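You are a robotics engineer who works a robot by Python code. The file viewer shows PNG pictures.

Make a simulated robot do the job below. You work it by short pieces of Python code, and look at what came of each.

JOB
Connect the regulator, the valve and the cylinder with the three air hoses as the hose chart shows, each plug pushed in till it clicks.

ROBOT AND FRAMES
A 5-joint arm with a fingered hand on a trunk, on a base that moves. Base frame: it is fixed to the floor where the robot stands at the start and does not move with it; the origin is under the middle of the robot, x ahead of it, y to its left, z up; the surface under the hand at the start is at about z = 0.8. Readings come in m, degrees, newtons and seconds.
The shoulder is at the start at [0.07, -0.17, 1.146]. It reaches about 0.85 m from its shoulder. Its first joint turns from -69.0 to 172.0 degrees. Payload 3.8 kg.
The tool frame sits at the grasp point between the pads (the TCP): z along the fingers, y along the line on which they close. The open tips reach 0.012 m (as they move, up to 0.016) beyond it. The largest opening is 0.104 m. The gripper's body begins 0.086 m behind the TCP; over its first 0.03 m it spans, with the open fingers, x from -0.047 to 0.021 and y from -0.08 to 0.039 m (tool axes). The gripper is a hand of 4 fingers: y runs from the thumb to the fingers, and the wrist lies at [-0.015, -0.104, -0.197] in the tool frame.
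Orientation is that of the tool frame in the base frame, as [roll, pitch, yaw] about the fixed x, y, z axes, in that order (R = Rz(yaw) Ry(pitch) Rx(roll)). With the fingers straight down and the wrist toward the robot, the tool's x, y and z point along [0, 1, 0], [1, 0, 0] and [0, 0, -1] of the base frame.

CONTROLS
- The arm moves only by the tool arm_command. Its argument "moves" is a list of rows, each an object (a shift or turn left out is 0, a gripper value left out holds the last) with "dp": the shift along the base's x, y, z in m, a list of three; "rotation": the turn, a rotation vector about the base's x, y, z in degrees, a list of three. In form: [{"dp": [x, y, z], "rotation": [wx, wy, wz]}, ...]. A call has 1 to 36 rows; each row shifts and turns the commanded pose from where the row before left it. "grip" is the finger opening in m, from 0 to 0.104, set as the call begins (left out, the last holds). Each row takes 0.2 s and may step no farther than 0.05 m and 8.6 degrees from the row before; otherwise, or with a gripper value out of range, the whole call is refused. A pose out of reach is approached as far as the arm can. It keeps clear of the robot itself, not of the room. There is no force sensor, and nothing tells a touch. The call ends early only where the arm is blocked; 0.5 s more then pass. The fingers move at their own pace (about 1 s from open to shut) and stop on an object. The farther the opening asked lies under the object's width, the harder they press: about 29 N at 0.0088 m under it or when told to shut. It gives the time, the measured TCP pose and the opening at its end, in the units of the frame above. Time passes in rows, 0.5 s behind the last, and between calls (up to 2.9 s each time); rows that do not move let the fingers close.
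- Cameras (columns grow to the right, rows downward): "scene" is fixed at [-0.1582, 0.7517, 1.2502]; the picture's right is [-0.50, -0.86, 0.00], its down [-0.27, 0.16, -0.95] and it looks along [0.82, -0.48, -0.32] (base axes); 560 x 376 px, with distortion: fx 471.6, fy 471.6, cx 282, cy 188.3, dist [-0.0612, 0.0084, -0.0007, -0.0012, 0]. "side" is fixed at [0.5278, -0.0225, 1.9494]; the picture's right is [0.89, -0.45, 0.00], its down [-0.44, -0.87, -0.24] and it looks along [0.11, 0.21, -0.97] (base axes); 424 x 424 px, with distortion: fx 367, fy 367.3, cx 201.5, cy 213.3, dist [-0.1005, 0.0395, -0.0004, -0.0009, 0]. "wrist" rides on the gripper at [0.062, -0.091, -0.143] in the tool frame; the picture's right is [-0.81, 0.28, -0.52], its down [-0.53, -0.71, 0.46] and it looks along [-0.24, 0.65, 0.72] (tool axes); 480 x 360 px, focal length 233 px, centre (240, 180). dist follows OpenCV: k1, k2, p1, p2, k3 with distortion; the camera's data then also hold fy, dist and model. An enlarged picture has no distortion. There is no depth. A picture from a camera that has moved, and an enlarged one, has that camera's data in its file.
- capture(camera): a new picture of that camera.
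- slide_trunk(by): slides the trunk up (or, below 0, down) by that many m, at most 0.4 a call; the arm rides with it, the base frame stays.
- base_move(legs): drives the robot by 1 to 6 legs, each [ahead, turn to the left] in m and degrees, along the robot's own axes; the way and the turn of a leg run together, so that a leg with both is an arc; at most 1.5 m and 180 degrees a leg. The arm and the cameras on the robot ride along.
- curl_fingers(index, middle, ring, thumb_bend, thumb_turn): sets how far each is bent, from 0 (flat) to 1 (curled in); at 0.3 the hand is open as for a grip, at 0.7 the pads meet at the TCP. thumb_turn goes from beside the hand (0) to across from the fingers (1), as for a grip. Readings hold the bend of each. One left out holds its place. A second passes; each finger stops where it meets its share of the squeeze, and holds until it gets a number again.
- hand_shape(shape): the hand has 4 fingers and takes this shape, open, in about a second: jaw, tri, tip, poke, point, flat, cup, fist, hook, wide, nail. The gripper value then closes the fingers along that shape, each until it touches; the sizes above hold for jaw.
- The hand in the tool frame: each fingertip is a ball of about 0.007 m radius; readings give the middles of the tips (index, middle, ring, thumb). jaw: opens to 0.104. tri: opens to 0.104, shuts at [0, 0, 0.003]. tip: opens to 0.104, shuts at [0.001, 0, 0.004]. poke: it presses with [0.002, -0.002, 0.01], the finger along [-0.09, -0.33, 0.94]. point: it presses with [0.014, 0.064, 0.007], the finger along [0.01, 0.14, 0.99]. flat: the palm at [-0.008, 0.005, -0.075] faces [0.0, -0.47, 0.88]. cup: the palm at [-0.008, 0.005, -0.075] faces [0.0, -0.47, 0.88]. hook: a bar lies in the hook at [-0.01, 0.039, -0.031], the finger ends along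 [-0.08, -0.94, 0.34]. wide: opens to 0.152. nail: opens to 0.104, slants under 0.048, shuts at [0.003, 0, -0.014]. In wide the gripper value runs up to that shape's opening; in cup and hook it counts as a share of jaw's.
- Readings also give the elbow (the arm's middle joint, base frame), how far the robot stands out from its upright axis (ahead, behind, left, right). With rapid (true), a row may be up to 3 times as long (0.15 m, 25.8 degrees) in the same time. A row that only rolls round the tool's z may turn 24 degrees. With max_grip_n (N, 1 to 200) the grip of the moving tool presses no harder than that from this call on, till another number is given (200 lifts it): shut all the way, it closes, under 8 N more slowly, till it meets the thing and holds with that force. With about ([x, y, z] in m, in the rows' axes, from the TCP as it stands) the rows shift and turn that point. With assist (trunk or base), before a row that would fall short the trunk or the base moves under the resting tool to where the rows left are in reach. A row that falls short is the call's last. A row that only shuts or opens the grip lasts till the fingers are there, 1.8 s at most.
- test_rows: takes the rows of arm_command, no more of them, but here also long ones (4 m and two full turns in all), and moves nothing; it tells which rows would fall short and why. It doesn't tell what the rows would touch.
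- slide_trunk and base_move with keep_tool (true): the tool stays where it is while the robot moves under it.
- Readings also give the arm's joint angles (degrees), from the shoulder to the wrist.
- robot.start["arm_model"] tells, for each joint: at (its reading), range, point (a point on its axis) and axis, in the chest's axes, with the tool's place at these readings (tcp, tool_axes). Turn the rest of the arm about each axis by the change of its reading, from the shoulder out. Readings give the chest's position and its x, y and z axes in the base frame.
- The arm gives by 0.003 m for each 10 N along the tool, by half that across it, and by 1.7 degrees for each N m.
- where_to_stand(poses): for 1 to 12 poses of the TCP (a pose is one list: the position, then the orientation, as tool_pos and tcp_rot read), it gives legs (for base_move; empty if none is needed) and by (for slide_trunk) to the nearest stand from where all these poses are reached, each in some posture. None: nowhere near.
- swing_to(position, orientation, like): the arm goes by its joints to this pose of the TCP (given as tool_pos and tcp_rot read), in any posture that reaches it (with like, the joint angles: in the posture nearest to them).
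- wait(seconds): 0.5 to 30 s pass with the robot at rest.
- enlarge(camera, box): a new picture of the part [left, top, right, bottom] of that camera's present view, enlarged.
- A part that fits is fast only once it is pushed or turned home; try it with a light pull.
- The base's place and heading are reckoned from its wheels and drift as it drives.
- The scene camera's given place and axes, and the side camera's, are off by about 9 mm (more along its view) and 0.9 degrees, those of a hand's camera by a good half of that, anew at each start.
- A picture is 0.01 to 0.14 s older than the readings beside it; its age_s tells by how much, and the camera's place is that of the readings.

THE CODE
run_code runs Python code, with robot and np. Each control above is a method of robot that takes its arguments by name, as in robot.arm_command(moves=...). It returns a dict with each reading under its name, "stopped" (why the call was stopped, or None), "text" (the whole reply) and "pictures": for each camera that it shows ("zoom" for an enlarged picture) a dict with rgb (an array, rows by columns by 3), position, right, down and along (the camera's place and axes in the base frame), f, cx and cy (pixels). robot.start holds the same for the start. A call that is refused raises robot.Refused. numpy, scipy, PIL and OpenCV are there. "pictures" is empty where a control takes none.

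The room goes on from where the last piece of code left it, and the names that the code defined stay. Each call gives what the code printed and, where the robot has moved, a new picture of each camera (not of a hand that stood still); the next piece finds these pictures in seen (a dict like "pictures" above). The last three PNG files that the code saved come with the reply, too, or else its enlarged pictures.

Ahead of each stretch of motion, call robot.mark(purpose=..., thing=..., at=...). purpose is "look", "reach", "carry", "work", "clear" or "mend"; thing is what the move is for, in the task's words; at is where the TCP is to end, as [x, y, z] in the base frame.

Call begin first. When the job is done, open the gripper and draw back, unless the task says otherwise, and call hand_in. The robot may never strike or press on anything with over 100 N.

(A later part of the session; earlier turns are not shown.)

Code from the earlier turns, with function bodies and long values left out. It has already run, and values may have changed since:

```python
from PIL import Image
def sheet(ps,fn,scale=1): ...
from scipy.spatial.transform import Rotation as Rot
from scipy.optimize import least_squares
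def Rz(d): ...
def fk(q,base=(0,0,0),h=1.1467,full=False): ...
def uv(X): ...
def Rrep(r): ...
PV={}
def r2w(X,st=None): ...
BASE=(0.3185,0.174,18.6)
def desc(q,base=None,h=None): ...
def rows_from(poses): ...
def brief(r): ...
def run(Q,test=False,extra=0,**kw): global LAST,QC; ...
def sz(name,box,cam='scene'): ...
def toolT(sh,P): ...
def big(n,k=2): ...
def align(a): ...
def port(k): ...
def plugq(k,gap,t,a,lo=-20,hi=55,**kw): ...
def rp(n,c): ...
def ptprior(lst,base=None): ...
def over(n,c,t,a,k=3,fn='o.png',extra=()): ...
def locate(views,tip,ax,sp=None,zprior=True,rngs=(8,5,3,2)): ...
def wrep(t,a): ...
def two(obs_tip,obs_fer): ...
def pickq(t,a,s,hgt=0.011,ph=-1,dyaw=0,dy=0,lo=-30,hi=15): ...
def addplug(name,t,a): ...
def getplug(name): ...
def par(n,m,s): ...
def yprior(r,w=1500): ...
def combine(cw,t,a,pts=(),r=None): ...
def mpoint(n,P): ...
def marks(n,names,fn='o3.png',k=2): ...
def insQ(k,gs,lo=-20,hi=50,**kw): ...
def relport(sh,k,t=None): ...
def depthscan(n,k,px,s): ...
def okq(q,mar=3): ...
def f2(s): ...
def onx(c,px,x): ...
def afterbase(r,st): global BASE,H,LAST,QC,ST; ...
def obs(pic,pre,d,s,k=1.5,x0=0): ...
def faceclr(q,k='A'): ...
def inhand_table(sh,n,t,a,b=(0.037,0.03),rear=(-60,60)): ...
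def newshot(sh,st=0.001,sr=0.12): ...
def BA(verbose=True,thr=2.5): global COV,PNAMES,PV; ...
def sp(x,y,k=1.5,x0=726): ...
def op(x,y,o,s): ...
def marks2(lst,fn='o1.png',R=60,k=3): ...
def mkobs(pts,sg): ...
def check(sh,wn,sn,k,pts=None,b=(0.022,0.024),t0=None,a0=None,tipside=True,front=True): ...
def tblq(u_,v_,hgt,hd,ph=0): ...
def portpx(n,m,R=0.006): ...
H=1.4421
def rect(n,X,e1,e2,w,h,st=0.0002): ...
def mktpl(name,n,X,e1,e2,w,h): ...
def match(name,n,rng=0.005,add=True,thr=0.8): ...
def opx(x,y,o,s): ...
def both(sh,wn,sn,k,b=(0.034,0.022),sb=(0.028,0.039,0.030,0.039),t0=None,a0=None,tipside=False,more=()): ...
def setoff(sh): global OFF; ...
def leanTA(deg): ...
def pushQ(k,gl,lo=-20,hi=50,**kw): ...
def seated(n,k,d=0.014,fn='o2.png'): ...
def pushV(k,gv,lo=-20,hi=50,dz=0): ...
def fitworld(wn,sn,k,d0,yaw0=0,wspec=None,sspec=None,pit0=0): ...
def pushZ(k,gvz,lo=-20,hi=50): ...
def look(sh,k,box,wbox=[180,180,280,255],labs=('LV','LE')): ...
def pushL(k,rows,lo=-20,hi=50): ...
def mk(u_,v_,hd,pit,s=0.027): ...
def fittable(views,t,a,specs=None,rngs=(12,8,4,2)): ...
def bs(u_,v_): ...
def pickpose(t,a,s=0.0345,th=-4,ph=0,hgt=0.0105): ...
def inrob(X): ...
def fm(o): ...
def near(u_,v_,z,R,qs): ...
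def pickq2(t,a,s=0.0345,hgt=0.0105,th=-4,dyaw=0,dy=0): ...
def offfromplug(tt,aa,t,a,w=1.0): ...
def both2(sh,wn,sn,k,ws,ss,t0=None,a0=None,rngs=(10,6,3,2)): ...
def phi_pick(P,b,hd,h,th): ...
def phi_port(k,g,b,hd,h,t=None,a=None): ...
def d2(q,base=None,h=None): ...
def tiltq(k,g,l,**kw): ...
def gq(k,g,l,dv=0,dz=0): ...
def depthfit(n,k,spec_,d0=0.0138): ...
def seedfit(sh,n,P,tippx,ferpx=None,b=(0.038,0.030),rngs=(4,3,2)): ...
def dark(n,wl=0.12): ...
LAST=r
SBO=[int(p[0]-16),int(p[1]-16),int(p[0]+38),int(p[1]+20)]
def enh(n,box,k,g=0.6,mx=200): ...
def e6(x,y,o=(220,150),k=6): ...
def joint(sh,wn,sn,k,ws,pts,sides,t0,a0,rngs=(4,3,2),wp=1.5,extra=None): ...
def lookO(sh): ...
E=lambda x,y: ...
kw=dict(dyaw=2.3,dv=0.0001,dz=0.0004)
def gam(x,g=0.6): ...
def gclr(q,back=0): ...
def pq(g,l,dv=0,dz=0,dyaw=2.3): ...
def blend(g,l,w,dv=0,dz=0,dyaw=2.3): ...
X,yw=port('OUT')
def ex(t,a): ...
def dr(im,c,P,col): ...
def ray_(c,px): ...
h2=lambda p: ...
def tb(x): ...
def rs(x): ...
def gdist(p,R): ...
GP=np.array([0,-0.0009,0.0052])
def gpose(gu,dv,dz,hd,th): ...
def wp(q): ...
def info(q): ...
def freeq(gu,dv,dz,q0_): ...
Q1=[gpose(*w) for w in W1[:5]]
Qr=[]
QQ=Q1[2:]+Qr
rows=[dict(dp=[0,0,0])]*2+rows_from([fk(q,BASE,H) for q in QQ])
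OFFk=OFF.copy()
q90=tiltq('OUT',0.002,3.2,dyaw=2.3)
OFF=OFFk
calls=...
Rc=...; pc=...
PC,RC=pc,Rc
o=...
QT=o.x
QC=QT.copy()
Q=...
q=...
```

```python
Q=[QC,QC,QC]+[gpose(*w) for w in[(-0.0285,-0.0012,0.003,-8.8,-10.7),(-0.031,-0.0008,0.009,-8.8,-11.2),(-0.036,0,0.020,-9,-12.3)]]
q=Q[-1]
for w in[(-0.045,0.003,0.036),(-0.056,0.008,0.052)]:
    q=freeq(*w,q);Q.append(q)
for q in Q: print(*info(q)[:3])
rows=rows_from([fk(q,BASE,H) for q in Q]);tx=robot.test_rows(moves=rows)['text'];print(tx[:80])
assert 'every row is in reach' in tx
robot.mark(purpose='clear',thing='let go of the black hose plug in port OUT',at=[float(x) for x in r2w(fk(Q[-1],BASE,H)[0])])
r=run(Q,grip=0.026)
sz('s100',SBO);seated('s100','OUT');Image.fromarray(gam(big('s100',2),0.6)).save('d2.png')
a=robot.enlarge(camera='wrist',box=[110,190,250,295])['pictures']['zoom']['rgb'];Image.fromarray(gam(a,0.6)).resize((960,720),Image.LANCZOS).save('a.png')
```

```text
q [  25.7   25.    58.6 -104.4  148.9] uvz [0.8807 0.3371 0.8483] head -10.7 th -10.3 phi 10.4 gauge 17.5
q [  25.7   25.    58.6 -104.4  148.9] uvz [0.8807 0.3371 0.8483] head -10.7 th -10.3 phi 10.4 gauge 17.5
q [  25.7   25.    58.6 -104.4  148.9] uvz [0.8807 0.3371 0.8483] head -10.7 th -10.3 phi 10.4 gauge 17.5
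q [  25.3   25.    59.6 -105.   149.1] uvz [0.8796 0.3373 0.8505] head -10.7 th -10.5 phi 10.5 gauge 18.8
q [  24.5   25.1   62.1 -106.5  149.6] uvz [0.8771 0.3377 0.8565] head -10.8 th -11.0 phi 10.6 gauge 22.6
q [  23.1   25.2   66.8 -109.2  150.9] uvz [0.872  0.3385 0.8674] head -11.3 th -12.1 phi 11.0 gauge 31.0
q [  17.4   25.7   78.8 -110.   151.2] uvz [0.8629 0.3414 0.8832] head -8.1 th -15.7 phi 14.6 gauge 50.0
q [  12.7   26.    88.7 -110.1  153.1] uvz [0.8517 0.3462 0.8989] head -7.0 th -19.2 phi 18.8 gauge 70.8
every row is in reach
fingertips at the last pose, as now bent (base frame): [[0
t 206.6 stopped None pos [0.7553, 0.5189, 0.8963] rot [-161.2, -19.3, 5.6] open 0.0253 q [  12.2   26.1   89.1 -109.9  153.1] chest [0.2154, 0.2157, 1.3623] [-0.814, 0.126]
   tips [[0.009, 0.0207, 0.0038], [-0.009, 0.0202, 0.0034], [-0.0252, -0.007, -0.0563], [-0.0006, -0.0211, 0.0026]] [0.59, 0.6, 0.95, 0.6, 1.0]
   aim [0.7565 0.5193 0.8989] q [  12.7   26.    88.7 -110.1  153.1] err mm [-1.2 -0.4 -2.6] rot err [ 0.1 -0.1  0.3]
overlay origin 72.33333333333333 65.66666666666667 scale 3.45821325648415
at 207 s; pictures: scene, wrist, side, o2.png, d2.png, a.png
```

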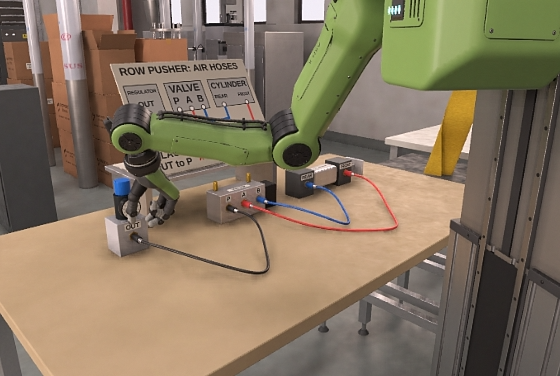

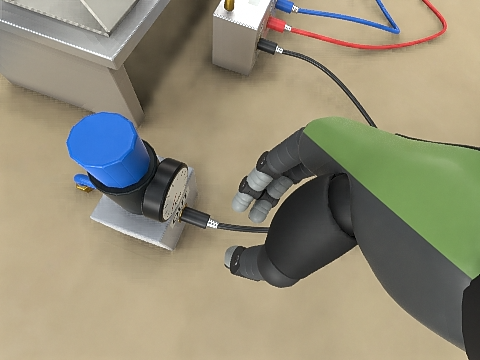

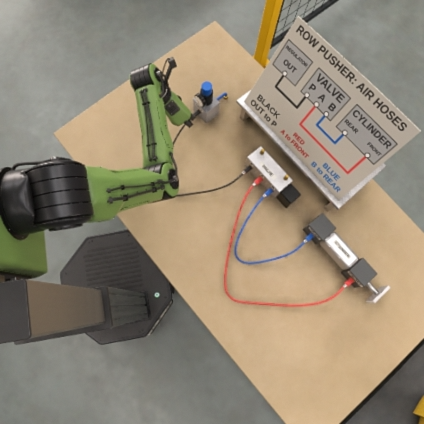

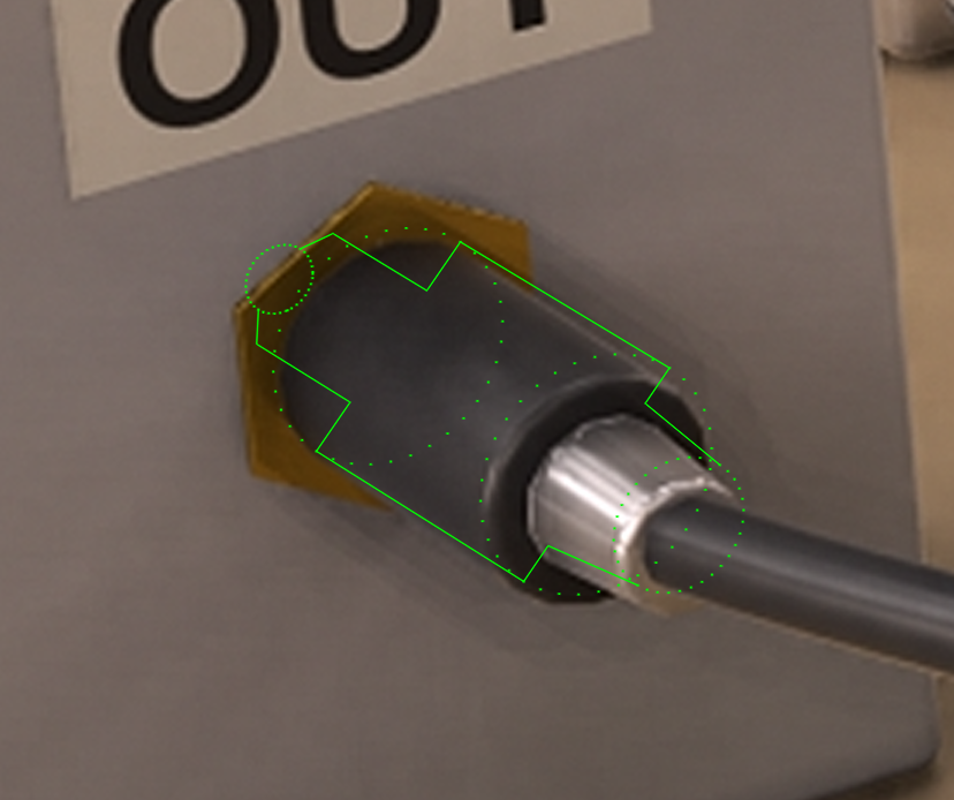

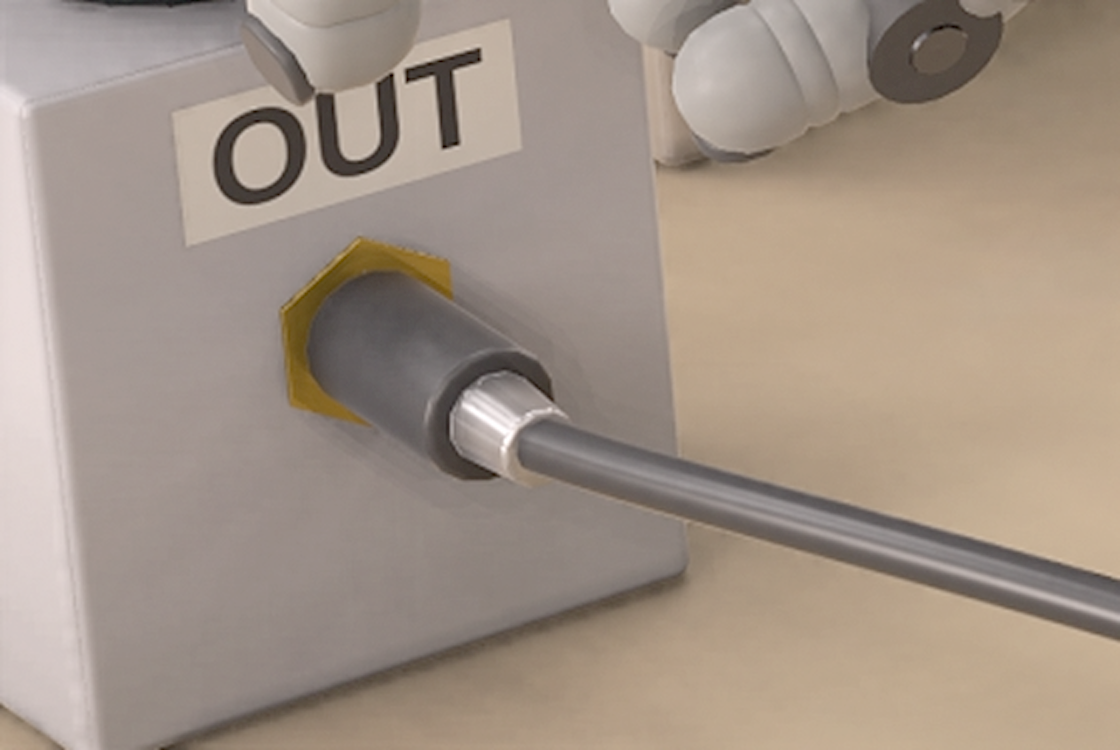

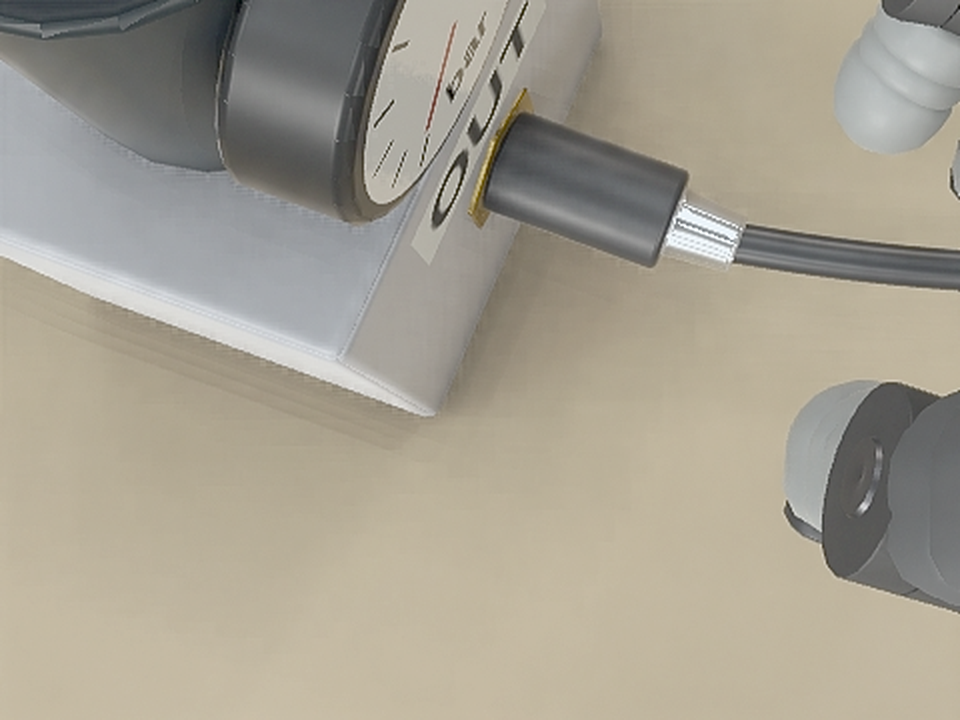

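```python
ims=[]
for bx in([215,185,275,225],[295,168,335,198],[325,160,365,190]):
    z=robot.enlarge(camera='scene',box=bx)['pictures']['zoom']['rgb'];ims.append(np.array(Image.fromarray(gam(z,0.7)).resize((620,int(620*z.shape[0]/z.shape[1])),Image.LANCZOS)))
sheet(ims,'a.png',1)
z=robot.enlarge(camera='side',box=[150,10,424,320])['pictures']['zoom']['rgb'];Image.fromarray(z).resize((z.shape[1]*2,z.shape[0]*2),Image.LANCZOS).save('b.png')
z=robot.enlarge(camera='wrist',box=[225,0,325,75])['pictures']['zoom']['rgb'];Image.fromarray(gam(z,0.7)).resize((960,720),Image.LANCZOS).save('c.png')
print({k:v for k,v in robot.start.items() if 'trunk' in k.lower()},{k:v for k,v in LAST.items() if 'trunk' in k.lower()})
```

```text
{'trunk travel left (down, up)': [-0.598, 0.342]} {'trunk travel left (down, up)': [-0.814, 0.126]}
at 207 s; pictures: a.png, b.png, c.png
```

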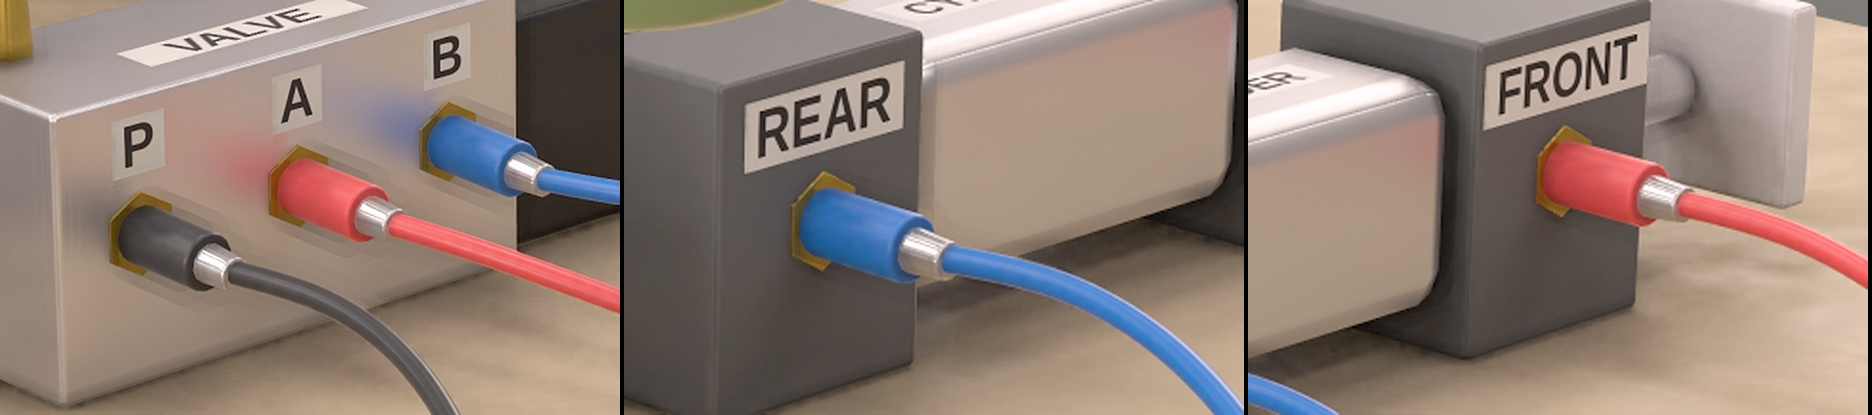

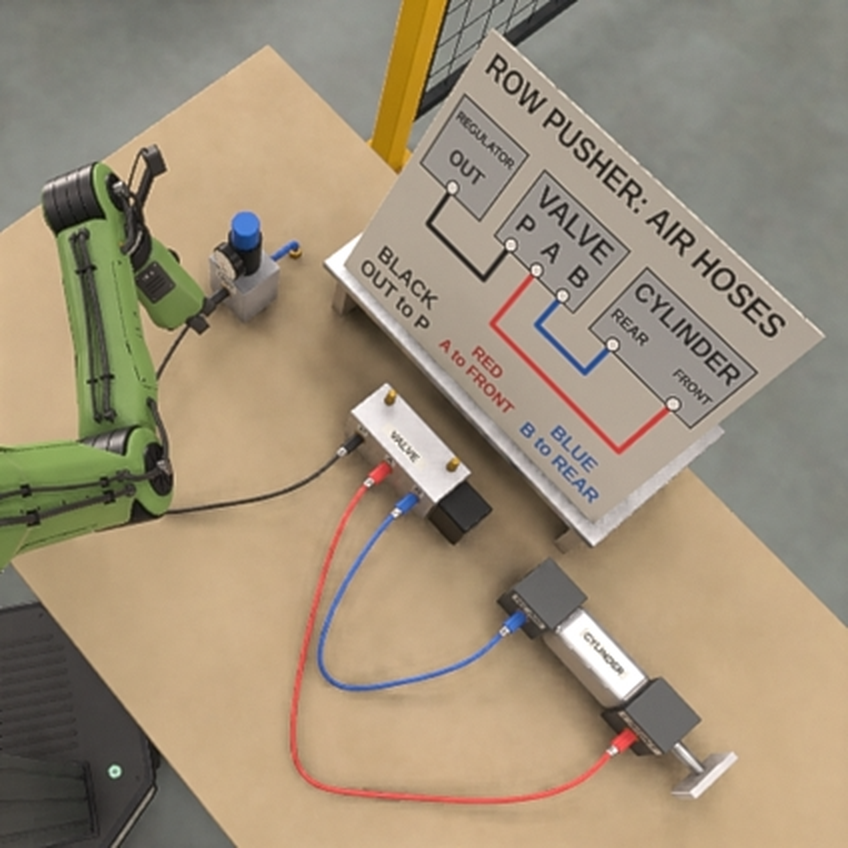

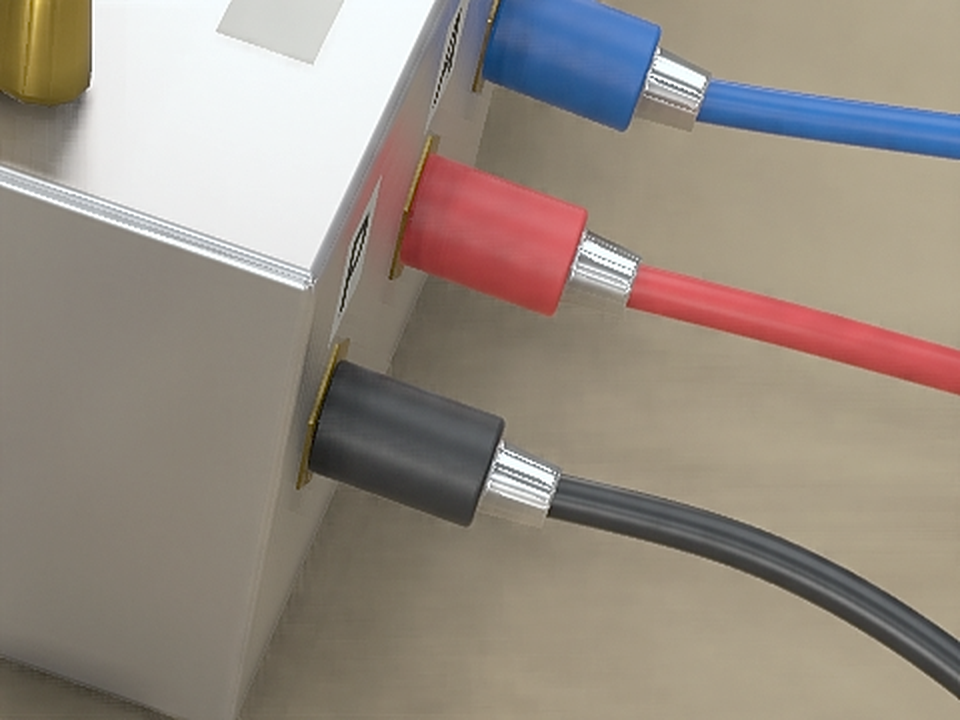

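```python
def freeq2(gu,dv,dz,q0_):
    Xw=X+Rz(yw)@np.array([gu,dv,dz]);Rref=wp(QC)[1]
    def rs(q):
        p,R=wp(q);return np.r_[(p+R@GP-Xw)*1000*np.array([1,0.3,1]),np.degrees(Rot.from_matrix(R@Rref.T).as_rotvec())*1.0,max(0,-110-q[3])*10,max(0,q[2]-89)*10,(q-q0_)*0.1]
    return least_squares(rs,q0_).x
qe=freeq2(-0.115,0.02,0.06,QC)
Q=[QC+(qe-QC)*s for s in(0,0.15,0.42,0.72,0.92,1)]
for q in Q: print(desc(q))
rows=rows_from([fk(q,BASE,H) for q in Q]);tx=robot.test_rows(moves=rows)['text'];print(tx[:300])
ok='every row is in reach' in tx and all(wp(q)[0][2]>0.89 for q in Q) and uv(wp(qe)[0])[0]<0.83
print(ok)
if ok:
    robot.mark(purpose='clear',thing='draw the open hand back from the regulator',at=[float(x) for x in r2w(fk(qe,BASE,H)[0])+np.array([0,0,0.1])])
    r=run(Q,grip=0.08)
    r=robot.slide_trunk(by=0.10);brief(r)
```

```text
q [  12.7   26.    88.7 -110.1  153.1] uvz [0.8517 0.3462 0.8989] head -7.0 th -19.2 phi 18.8
q [  13.3   25.    88.7 -110.1  153.1] uvz [0.8458 0.3557 0.8983] head -7.1 th -18.5 phi 19.7
q [  14.2   23.1   88.9 -110.1  153.2] uvz [0.8349 0.3728 0.8978] head -7.2 th -17.3 phi 21.4
q [  15.2   21.1   89.  -110.2  153.3] uvz [0.8227 0.392  0.8981] head -7.3 th -15.9 phi 23.3
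q [  15.9   19.7   89.2 -110.2  153.4] uvz [0.8144 0.4048 0.8989] head -7.3 th -15.0 phi 24.6
q [  16.2   19.1   89.2 -110.3  153.4] uvz [0.8111 0.4099 0.8993] head -7.3 th -14.6 phi 25.1
every row is in reach
fingertips at the last pose, as now bent (base frame): [[0.716, 0.556, 0.888], [0.699, 0.555, 0.884], [0.667, 0.551, 0.943], [0.699, 0.592, 0.904]]
True
t 208.1 stopped None pos [0.7021, 0.5722, 0.8962] rot [-154.9, -14.6, 5.3] open 0.0794 q [  15.8   19.1   89.6 -110.1  153.3] chest [0.2152, 0.2154, 1.3623] [-0.814, 0.126]
   tips [[0.0086, 0.0476, 0.0042], [-0.0077, 0.0474, 0.0037], [-0.0252, -0.007, -0.0563], [-0.0002, -0.0475, 0.0029]] [0.39, 0.4, 0.95, 0.39, 0.99]
   aim [0.7033 0.5729 0.8993] q [  16.2   19.1   89.2 -110.3  153.4] err mm [-1.2 -0.7 -3.1] rot err [0.  0.  0.3]
t 209.8 stopped None pos [0.7029, 0.5726, 0.9957] rot [-154.9, -14.6, 5.4] open 0.0794 q [  15.7   19.1   89.4 -109.9  153.3] chest [0.2159, 0.216, 1.4622] [-0.914, 0.026]
   tips [[0.0086, 0.0476, 0.0042], [-0.0077, 0.0474, 0.0037], [-0.0252, -0.007, -0.0563], [-0.0002, -0.0475, 0.0029]] [0.39, 0.39, 0.95, 0.39, 0.99]
at 210 s; pictures: scene, wrist, side
```

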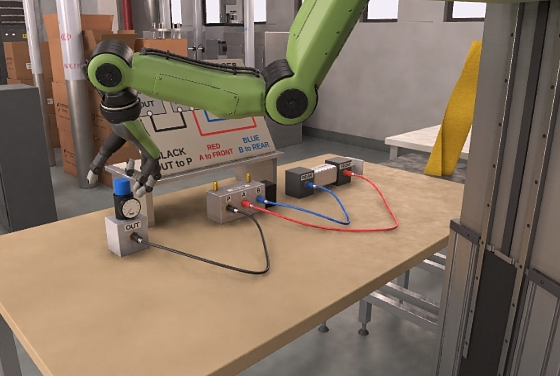

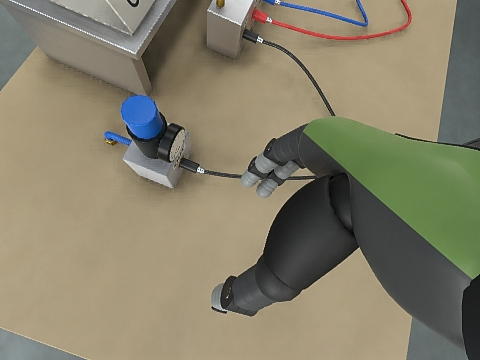

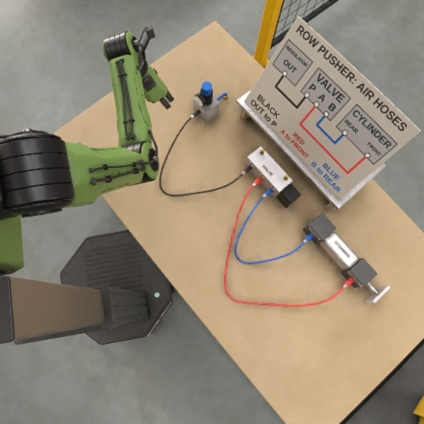

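```python
a0=robot.start['pictures']['side']['rgb'];a1=robot.capture(camera='side')['pictures']['side']['rgb']
b0=robot.start['pictures']['scene']['rgb'];b1=robot.capture(camera='scene')['pictures']['scene']['rgb']
Image.fromarray(np.hstack([a0,a1])).resize((1696,848),Image.LANCZOS).save('a.png')
Image.fromarray(np.hstack([b0[140:290,90:410],b1[140:290,90:410]])).resize((1920,450),Image.LANCZOS).save('b.png')
z=robot.enlarge(camera='scene',box=[95,170,185,262])['pictures']['zoom']['rgb'];Image.fromarray(gam(z,0.7)).resize((z.shape[1]*2,z.shape[0]*2),Image.LANCZOS).save('c.png')
```

```text
at 210 s; pictures: a.png, b.png, c.png
```

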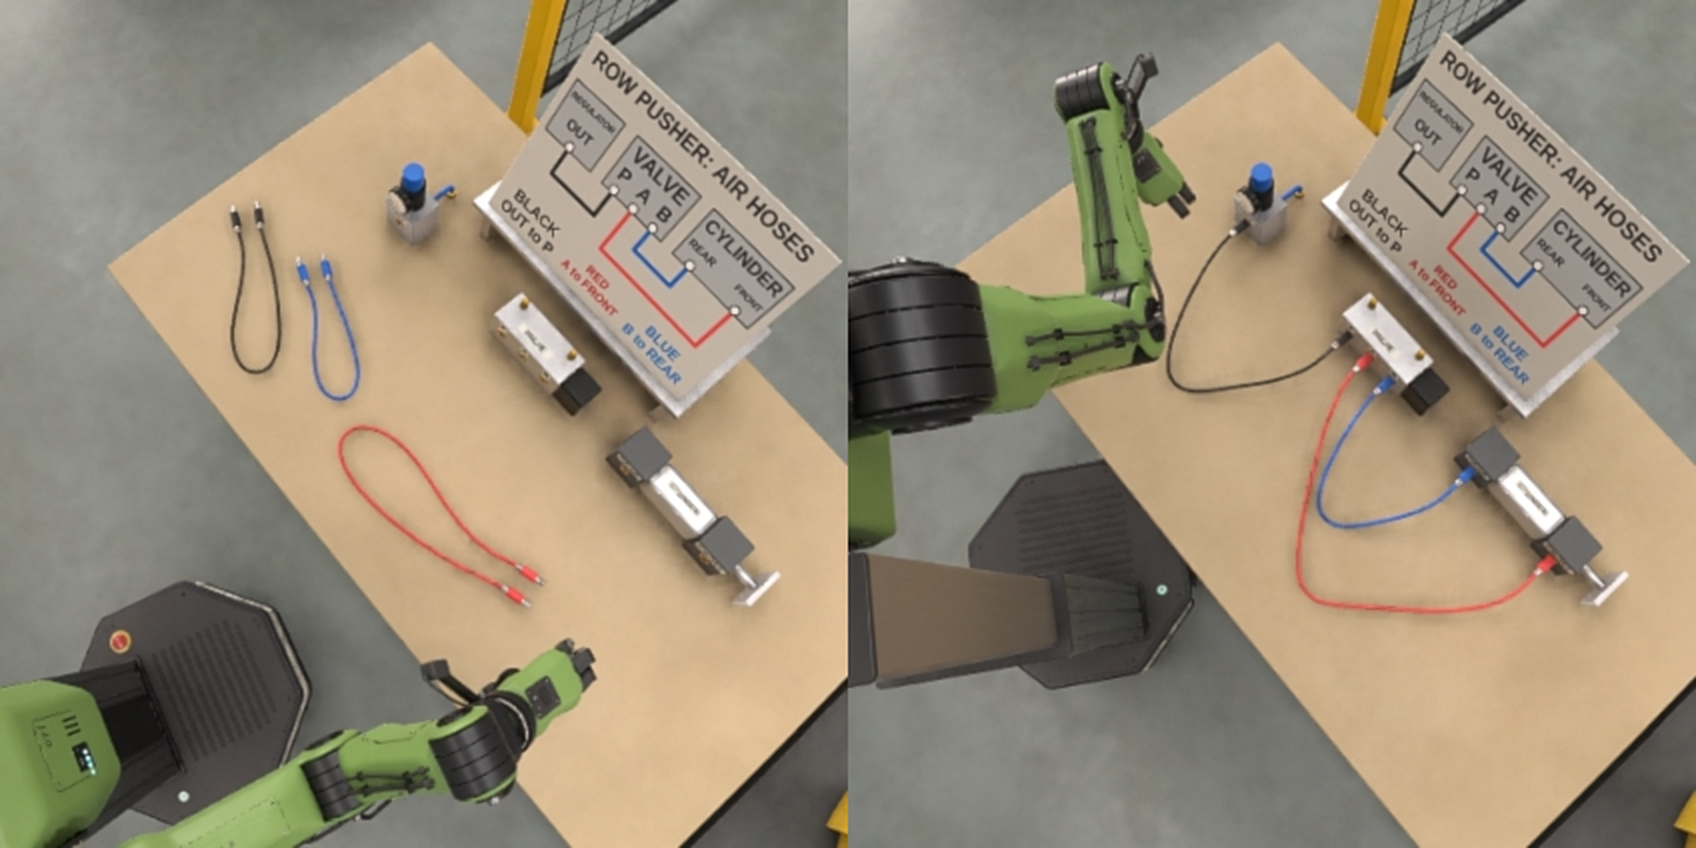

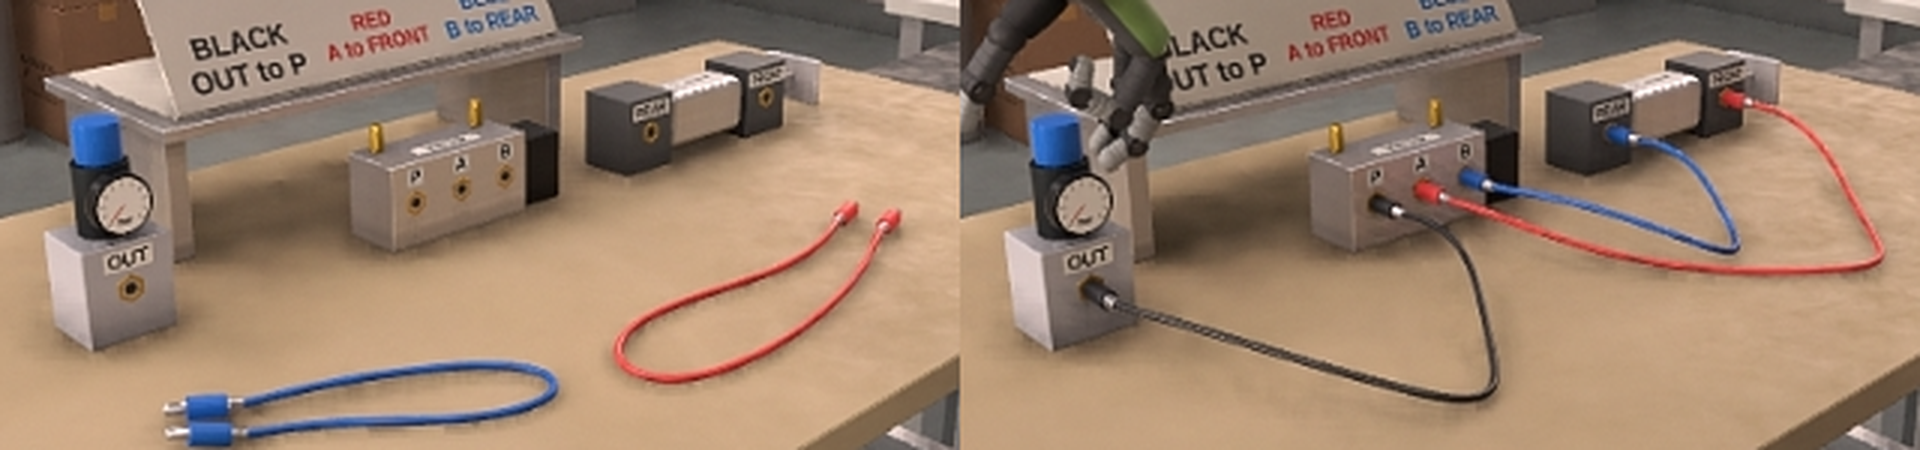

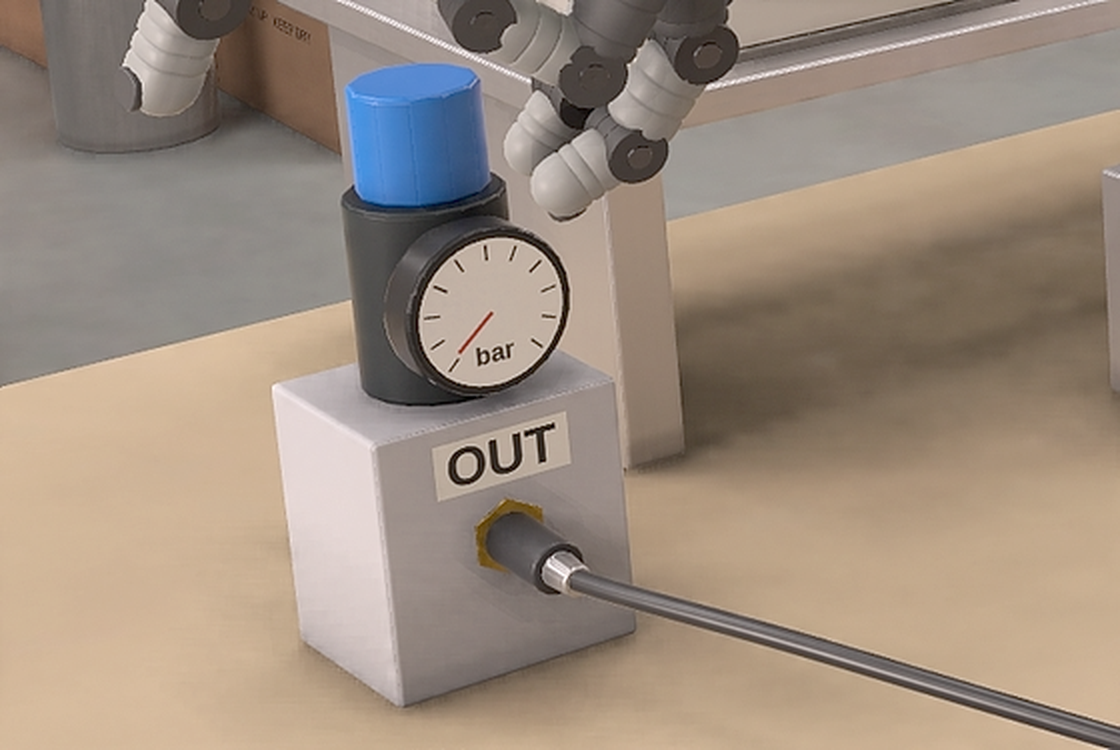

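Request:
hand_in()

```text
Handed in.
```

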